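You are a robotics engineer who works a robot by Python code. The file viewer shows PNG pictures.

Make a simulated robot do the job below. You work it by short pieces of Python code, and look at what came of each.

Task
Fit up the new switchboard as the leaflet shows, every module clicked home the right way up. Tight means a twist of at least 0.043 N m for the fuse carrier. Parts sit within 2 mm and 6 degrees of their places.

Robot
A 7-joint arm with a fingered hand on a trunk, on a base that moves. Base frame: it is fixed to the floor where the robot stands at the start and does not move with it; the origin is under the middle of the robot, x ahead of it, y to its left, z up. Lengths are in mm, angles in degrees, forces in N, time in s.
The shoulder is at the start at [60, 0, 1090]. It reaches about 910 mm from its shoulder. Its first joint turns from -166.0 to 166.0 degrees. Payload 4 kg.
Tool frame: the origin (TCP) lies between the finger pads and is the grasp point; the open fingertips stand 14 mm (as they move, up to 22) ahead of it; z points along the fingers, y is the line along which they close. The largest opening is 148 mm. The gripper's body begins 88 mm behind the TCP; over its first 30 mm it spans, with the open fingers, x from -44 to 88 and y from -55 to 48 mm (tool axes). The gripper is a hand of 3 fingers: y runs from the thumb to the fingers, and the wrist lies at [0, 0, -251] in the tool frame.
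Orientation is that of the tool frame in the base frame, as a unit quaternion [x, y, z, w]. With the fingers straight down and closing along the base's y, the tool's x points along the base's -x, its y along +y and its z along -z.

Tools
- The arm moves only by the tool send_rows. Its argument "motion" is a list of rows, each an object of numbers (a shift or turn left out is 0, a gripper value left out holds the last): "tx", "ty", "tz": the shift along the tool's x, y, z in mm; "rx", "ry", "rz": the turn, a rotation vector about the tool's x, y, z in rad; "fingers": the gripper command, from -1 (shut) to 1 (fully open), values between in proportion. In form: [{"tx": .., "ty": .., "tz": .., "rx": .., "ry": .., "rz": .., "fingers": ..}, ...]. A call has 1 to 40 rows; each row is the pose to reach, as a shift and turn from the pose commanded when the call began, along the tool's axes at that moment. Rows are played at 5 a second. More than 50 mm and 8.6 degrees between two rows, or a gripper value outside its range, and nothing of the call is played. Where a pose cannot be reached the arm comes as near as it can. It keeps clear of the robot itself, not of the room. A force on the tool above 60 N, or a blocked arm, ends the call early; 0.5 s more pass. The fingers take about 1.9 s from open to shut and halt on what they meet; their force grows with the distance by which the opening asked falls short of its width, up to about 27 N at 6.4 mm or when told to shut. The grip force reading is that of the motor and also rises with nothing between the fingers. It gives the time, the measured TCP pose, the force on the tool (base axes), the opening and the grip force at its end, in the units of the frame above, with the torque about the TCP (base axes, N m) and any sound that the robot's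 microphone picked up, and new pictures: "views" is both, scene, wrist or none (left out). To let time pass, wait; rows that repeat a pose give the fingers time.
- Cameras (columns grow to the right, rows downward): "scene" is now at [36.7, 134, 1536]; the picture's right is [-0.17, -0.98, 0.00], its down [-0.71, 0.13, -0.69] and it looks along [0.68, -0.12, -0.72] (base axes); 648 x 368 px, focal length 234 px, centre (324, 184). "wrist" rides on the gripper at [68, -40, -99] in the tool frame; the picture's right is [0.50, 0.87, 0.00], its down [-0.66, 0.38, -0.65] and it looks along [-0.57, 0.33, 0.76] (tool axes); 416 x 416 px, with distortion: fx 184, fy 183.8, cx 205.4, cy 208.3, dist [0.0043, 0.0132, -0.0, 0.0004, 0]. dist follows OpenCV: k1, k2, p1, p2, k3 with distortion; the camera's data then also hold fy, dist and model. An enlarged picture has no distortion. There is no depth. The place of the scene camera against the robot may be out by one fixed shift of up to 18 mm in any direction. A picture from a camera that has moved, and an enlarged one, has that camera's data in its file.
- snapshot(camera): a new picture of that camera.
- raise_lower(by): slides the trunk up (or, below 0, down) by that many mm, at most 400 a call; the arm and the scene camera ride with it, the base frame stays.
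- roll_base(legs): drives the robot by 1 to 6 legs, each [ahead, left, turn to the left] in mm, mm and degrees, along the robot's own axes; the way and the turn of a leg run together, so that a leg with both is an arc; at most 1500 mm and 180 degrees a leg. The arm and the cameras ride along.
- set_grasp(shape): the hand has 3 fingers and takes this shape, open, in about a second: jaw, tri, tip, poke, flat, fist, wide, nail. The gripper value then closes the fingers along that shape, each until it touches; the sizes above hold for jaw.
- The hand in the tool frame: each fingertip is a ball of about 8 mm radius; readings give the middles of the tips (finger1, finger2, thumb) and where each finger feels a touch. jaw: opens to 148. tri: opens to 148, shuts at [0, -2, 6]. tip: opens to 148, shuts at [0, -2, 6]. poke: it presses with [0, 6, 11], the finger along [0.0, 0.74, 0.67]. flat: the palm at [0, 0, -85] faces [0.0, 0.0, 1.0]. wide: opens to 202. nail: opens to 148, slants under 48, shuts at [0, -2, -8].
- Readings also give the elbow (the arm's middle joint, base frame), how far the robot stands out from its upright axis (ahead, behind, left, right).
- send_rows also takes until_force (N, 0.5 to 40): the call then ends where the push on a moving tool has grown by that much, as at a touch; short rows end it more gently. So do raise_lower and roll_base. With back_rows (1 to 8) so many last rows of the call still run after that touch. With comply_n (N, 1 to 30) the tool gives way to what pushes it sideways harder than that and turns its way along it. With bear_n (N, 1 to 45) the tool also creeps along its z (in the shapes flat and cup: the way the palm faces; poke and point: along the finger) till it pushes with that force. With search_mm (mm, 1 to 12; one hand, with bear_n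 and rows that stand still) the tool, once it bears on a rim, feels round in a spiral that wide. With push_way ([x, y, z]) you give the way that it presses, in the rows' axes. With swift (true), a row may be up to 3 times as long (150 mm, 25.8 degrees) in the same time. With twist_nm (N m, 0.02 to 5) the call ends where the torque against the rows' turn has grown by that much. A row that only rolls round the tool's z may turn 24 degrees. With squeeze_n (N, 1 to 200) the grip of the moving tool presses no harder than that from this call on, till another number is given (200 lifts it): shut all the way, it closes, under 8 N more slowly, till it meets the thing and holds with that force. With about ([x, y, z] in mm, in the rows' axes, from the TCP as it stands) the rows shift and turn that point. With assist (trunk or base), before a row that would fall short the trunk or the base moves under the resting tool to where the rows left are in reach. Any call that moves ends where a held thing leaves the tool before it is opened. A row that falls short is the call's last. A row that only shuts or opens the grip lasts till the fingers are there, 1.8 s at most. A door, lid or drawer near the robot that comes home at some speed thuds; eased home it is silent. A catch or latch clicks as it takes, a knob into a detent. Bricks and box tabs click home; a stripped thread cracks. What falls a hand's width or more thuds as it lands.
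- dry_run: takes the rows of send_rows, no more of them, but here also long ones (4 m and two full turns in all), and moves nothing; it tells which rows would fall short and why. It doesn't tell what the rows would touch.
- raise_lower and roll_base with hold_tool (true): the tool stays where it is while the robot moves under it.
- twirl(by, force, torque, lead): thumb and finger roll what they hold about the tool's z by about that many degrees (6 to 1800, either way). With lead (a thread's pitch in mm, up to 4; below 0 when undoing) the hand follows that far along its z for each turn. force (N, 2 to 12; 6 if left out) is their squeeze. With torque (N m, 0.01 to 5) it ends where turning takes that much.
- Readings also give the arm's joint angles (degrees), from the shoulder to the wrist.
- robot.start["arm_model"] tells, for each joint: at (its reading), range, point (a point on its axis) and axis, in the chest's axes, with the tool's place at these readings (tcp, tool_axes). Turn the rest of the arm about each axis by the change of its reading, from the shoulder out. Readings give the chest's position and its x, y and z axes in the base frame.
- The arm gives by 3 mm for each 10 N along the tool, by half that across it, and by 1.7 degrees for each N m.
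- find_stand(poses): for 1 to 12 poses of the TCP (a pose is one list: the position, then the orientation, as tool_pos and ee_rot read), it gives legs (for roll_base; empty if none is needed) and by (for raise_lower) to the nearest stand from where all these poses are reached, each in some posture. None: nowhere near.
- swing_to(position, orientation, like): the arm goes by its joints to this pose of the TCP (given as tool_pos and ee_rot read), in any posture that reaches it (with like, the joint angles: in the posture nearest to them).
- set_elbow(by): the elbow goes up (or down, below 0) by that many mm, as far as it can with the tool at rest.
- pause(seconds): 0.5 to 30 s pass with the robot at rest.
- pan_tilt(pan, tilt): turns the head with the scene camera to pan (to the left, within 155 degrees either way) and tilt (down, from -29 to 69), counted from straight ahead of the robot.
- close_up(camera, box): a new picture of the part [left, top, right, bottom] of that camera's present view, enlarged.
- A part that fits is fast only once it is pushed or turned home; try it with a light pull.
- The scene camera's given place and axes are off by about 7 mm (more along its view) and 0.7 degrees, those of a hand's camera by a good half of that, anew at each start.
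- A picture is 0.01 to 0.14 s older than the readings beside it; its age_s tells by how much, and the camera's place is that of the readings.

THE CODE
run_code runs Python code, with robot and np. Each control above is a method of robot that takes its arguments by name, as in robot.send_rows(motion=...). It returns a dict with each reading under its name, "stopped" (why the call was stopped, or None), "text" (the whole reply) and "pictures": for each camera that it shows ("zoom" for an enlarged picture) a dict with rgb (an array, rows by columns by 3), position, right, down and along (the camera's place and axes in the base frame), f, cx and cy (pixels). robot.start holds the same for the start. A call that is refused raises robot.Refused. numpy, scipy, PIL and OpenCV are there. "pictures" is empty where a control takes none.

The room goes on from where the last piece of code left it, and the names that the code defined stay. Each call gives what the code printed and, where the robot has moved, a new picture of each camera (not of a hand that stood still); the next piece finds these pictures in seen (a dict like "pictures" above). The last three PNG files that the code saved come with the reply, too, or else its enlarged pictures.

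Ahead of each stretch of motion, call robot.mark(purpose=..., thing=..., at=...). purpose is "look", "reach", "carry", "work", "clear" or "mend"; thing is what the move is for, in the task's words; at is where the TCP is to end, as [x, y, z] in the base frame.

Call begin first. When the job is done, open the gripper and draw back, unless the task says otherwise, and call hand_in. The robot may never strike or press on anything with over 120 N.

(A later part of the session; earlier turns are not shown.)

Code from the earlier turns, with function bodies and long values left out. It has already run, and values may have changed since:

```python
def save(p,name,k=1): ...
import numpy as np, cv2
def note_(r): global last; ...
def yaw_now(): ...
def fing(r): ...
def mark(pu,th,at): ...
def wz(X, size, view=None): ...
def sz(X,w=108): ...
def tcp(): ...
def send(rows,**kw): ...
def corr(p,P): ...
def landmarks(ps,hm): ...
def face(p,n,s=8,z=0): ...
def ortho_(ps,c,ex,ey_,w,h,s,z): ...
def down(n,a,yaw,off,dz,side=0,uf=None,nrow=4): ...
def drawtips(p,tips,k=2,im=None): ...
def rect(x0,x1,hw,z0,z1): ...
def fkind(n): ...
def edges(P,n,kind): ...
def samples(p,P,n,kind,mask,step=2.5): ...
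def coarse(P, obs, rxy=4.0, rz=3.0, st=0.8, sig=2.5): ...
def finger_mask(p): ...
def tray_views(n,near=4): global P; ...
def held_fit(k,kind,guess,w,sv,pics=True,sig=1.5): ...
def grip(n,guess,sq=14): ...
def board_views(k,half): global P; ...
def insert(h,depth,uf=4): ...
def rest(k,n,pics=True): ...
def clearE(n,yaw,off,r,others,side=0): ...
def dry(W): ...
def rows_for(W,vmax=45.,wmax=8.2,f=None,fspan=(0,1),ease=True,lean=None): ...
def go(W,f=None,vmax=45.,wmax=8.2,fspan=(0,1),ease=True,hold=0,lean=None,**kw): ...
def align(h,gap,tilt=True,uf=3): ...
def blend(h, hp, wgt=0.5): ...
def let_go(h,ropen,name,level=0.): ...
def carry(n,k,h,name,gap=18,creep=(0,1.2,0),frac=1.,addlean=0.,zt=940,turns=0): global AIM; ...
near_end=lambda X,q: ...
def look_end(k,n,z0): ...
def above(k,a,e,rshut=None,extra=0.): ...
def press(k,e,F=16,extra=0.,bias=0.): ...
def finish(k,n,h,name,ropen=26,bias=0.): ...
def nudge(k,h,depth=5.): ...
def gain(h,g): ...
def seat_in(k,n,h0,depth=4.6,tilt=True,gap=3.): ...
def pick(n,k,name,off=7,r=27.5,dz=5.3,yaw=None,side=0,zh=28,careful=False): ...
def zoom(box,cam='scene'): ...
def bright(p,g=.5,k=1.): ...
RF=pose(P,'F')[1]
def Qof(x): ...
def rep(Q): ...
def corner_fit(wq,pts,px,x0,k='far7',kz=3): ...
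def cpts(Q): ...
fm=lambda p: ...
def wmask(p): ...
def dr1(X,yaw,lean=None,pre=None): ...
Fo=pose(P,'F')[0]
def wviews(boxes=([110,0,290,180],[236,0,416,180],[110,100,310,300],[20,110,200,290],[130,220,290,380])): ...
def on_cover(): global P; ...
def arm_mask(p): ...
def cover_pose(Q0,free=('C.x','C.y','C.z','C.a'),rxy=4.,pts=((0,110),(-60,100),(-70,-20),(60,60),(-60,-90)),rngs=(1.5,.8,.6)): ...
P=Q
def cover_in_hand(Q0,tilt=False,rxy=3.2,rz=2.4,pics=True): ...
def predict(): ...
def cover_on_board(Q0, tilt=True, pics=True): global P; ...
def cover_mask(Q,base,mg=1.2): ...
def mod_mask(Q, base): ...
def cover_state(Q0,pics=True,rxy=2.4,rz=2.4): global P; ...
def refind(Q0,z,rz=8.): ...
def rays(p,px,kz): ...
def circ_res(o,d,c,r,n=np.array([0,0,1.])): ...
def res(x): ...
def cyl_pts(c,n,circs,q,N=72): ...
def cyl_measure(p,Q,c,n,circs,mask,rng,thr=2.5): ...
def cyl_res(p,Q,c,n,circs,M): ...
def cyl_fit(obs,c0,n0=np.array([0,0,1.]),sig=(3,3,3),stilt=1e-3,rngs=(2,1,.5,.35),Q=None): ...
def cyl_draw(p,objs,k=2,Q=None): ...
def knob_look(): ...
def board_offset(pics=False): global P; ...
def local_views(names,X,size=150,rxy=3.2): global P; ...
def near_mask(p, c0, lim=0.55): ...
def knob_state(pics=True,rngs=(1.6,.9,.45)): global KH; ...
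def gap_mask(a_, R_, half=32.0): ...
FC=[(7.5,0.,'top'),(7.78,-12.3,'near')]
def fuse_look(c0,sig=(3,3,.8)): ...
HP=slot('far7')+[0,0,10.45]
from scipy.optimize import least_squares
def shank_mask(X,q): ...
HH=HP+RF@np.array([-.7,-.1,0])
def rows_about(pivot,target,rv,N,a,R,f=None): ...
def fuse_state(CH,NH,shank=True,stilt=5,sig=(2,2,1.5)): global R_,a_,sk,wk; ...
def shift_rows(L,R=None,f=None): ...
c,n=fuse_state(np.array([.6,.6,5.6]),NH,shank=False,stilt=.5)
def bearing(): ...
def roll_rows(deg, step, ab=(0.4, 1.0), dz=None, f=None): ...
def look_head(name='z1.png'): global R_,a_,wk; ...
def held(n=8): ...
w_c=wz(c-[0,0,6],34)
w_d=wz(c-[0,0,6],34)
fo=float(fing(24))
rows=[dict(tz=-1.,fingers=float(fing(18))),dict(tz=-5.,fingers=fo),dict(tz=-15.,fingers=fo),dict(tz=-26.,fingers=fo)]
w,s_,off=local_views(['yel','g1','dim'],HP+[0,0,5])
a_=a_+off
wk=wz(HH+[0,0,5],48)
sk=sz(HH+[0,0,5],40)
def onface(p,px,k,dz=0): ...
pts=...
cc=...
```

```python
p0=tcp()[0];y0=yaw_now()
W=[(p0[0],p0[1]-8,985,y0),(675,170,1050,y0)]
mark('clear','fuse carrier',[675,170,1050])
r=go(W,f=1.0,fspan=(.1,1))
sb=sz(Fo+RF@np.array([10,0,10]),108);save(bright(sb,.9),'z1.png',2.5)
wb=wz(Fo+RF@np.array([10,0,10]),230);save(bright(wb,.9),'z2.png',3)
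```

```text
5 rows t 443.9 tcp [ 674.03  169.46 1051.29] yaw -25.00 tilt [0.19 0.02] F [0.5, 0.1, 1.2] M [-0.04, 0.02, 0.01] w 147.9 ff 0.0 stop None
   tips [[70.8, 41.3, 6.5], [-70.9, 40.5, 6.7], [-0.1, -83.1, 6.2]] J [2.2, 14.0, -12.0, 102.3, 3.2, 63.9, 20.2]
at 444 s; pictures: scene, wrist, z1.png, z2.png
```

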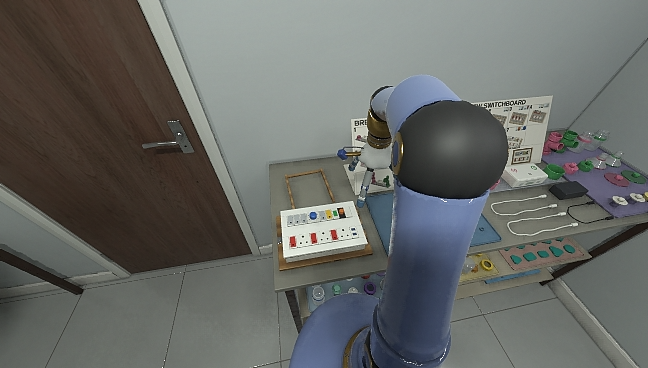

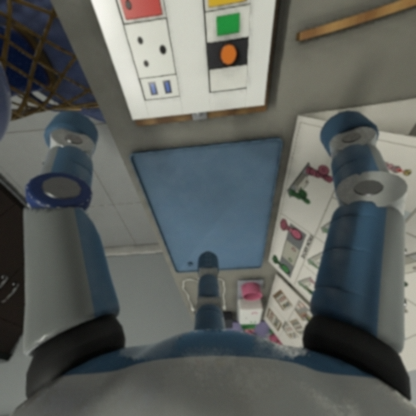

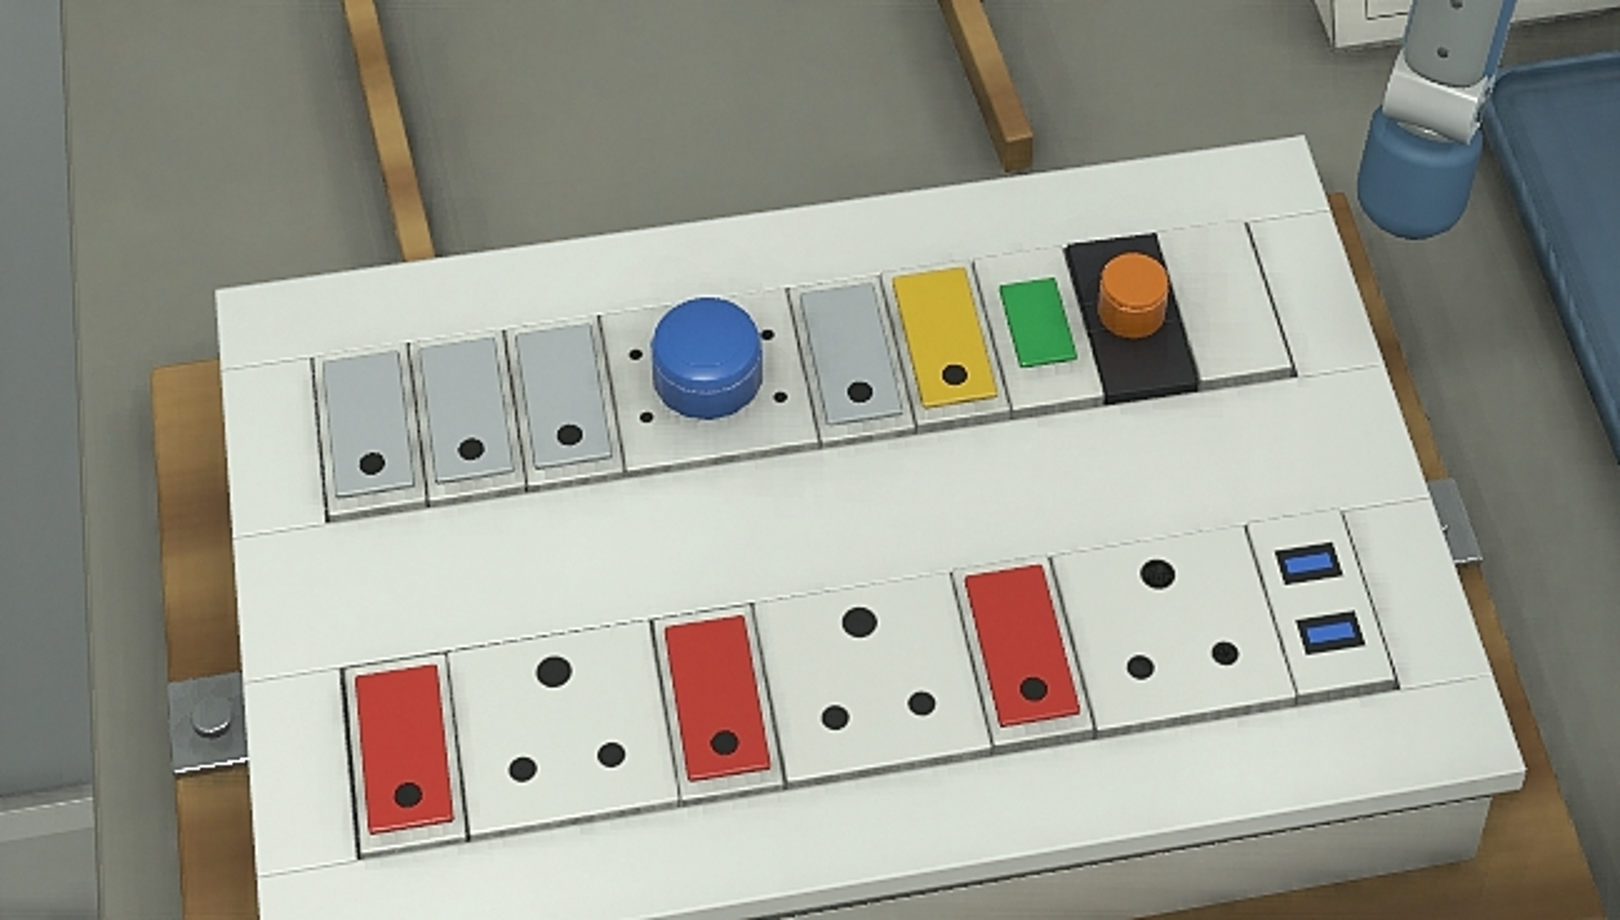

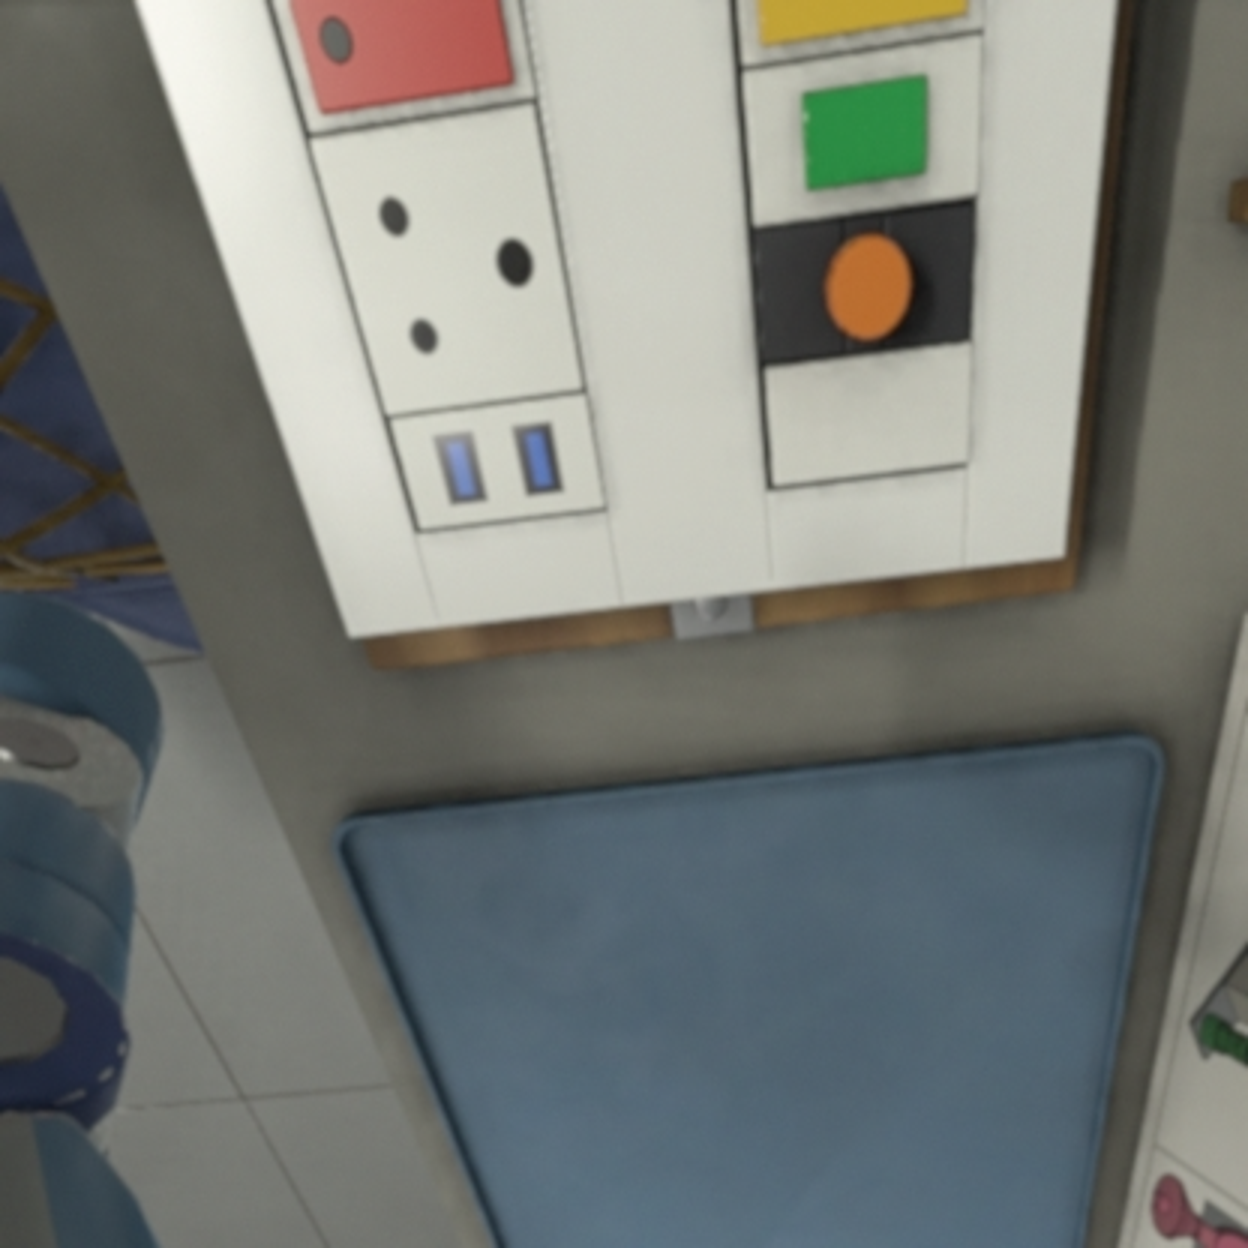

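```python
import glob
print(sorted(glob.glob('*.png'))[:60])
big=[k for k,v in list(globals().items()) if isinstance(v,dict) and 'rgb' in v and 'f' in v]
print([(k,round(globals()[k]['f']),globals()[k]['rgb'].shape[:2]) for k in big])
z=robot.close_up(camera='scene',box=[440,90,600,181])['pictures']['zoom'];save(z,'z1.png',2.5)
st=robot.start['pictures']['scene'];now=robot.snapshot(camera='scene')['pictures']['scene']
save(np.vstack([st['rgb'],now['rgb']]),'z2.png',2)
```

```text
['top.png', 'z1.png', 'z2.png', 'z3.png']
[('z1', 3738, (368, 648)), ('z2', 1100, (416, 416)), ('z3', 1105, (416, 416)), ('S', 234, (368, 648)), ('sA', 1508, (368, 648)), ('p', 1508, (368, 648)), ('pe1', 1162, (368, 648)), ('pe2', 1162, (368, 648)), ('pe3', 366, (416, 416)), ('S1', 234, (368, 648)), ('W1', 184, (416, 416)), ('b1', 1402, (368, 648)), ('m1', 1402, (368, 648)), ('m2', 1402, (368, 648)), ('c1', 1402, (368, 648)), ('b1b', 1402, (368, 648)), ('B', 2803, (368, 648)), ('W3', 1701, (416, 416)), ('W0', 1706, (416, 416)), ('w', 511, (416, 416)), ('WP', 184, (416, 416)), ('_', 1508, (368, 648)), ('h1', 1682, (368, 648)), ('l1', 1720, (368, 648)), ('pre', 383, (416, 416)), ('post', 383, (416, 416)), ('hv', 349, (416, 416)), ('sv', 1514, (368, 648)), ('hv2', 481, (416, 416)), ('hv3', 485, (416, 416)), ('q', 1177, (416, 416)), ('l2', 1646, (368, 648)), ('t1', 1682, (368, 648)), ('t2', 1514, (368, 648)), ('wa', 250, (416, 416)), ('wb', 334, (416, 416)), ('lf', 3582, (368, 648)), ('lf2', 3582, (368, 648)), ('fz', 2523, (368, 648)), ('fw', 853, (416, 416)), ('wq', 589, (416, 416)), ('KN1', 1105, (416, 416)), ('FU1', 2130, (416, 416)), ('KN2', 1541, (416, 416)), ('HO1', 2125, (416, 416)), ('pA', 1508, (368, 648)), ('KS', 3738, (368, 648)), ('FS', 3738, (368, 648)), ('SS', 3738, (368, 648)), ('ws_',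 1914, (416, 416)), ('FW', 1365, (416, 416)), ('s_', 3738, (368, 648)), ('wk', 1592, (416, 416)), ('sk', 3738, (368, 648)), ('sk_prev', 3738, (368, 648)), ('sb', 1402, (368, 648)), ('w_a', 1196, (416, 416)), ('w_b', 1196, (416, 416)), ('w_c', 2249, (416, 416)), ('w_d', 2249, (416, 416))]
at 444 s; pictures: z1.png, z2.png
```

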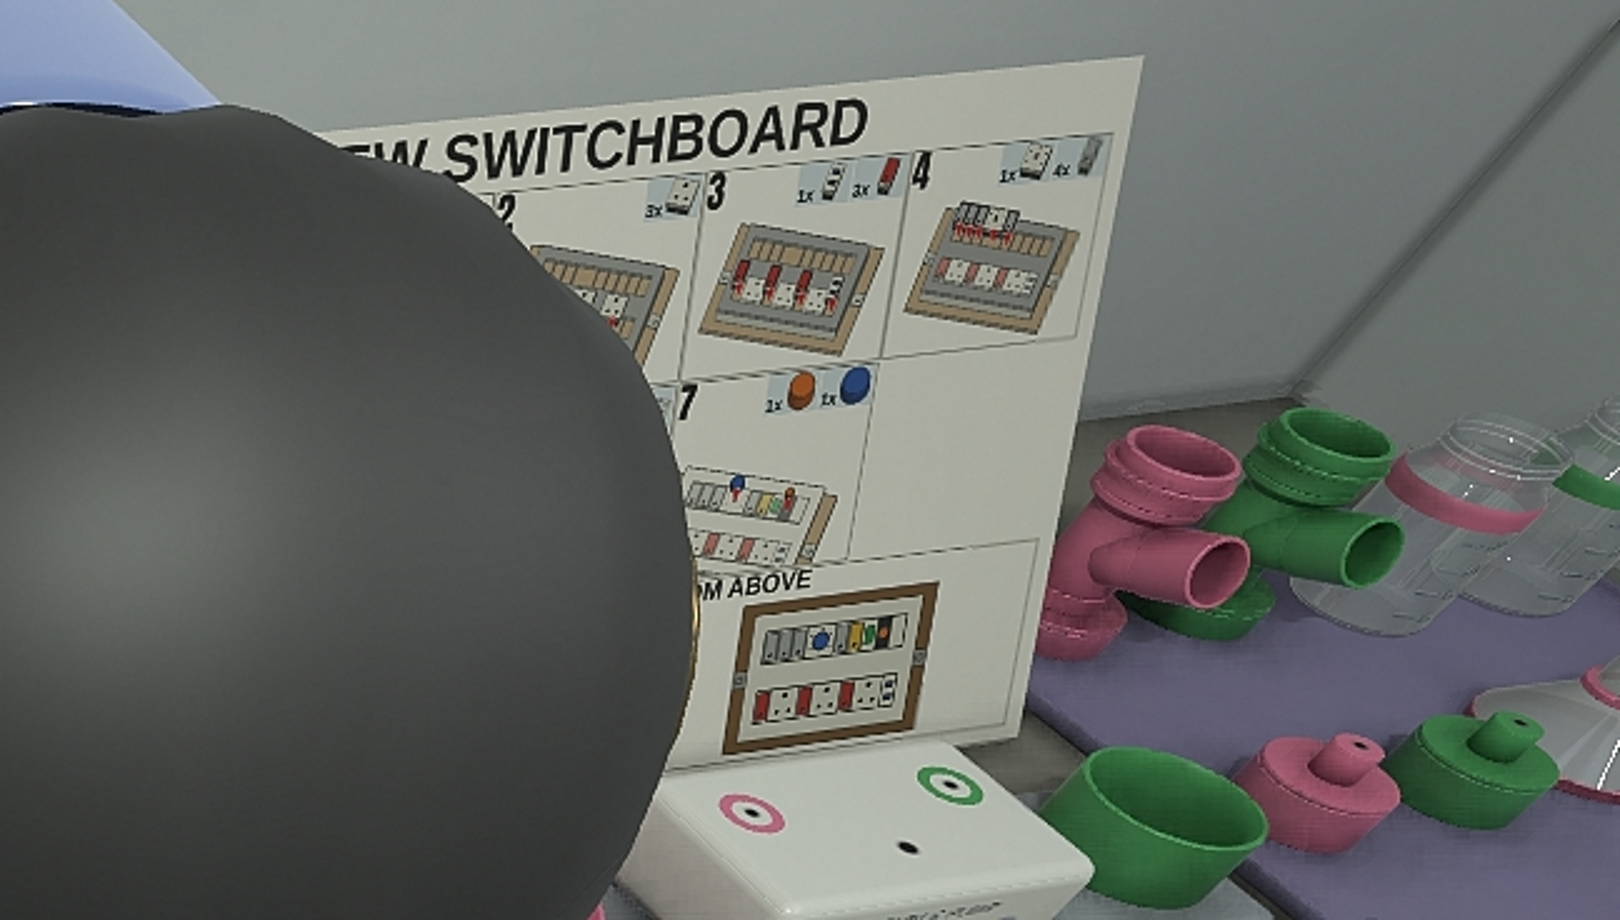

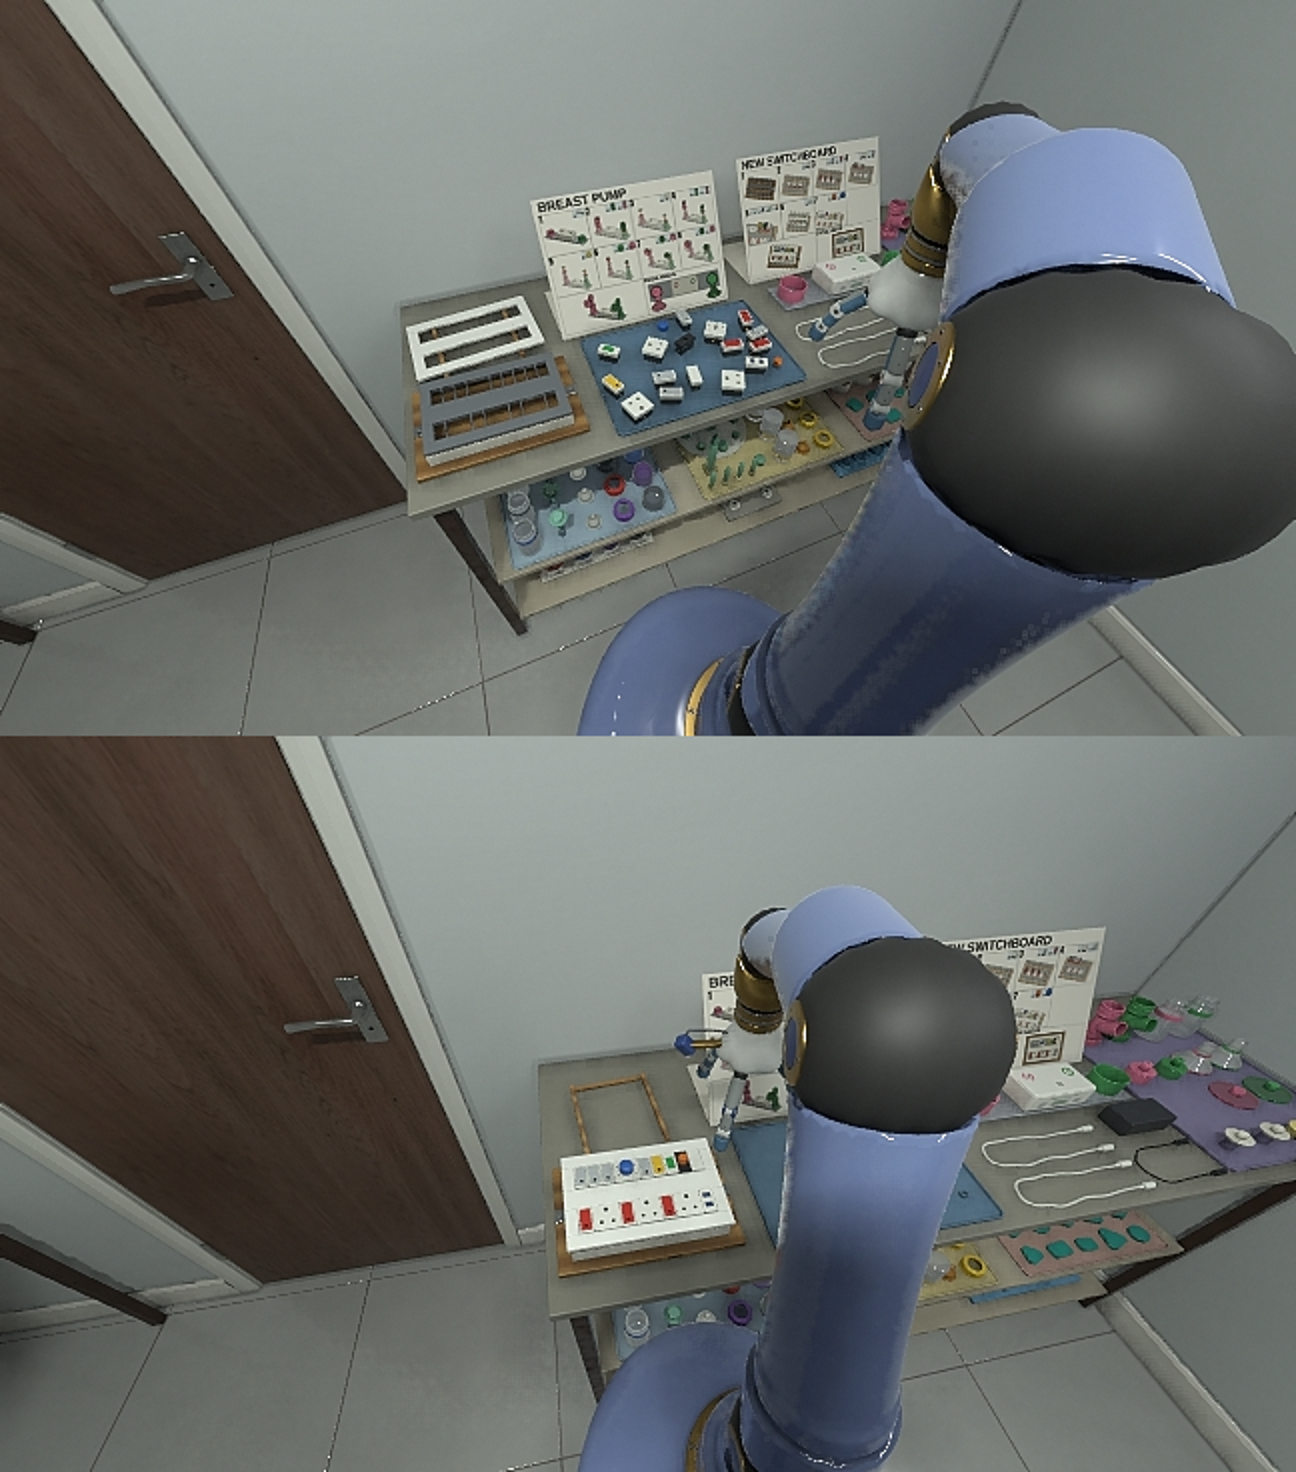

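Request:
hand_in()

```text
Handed in.
```

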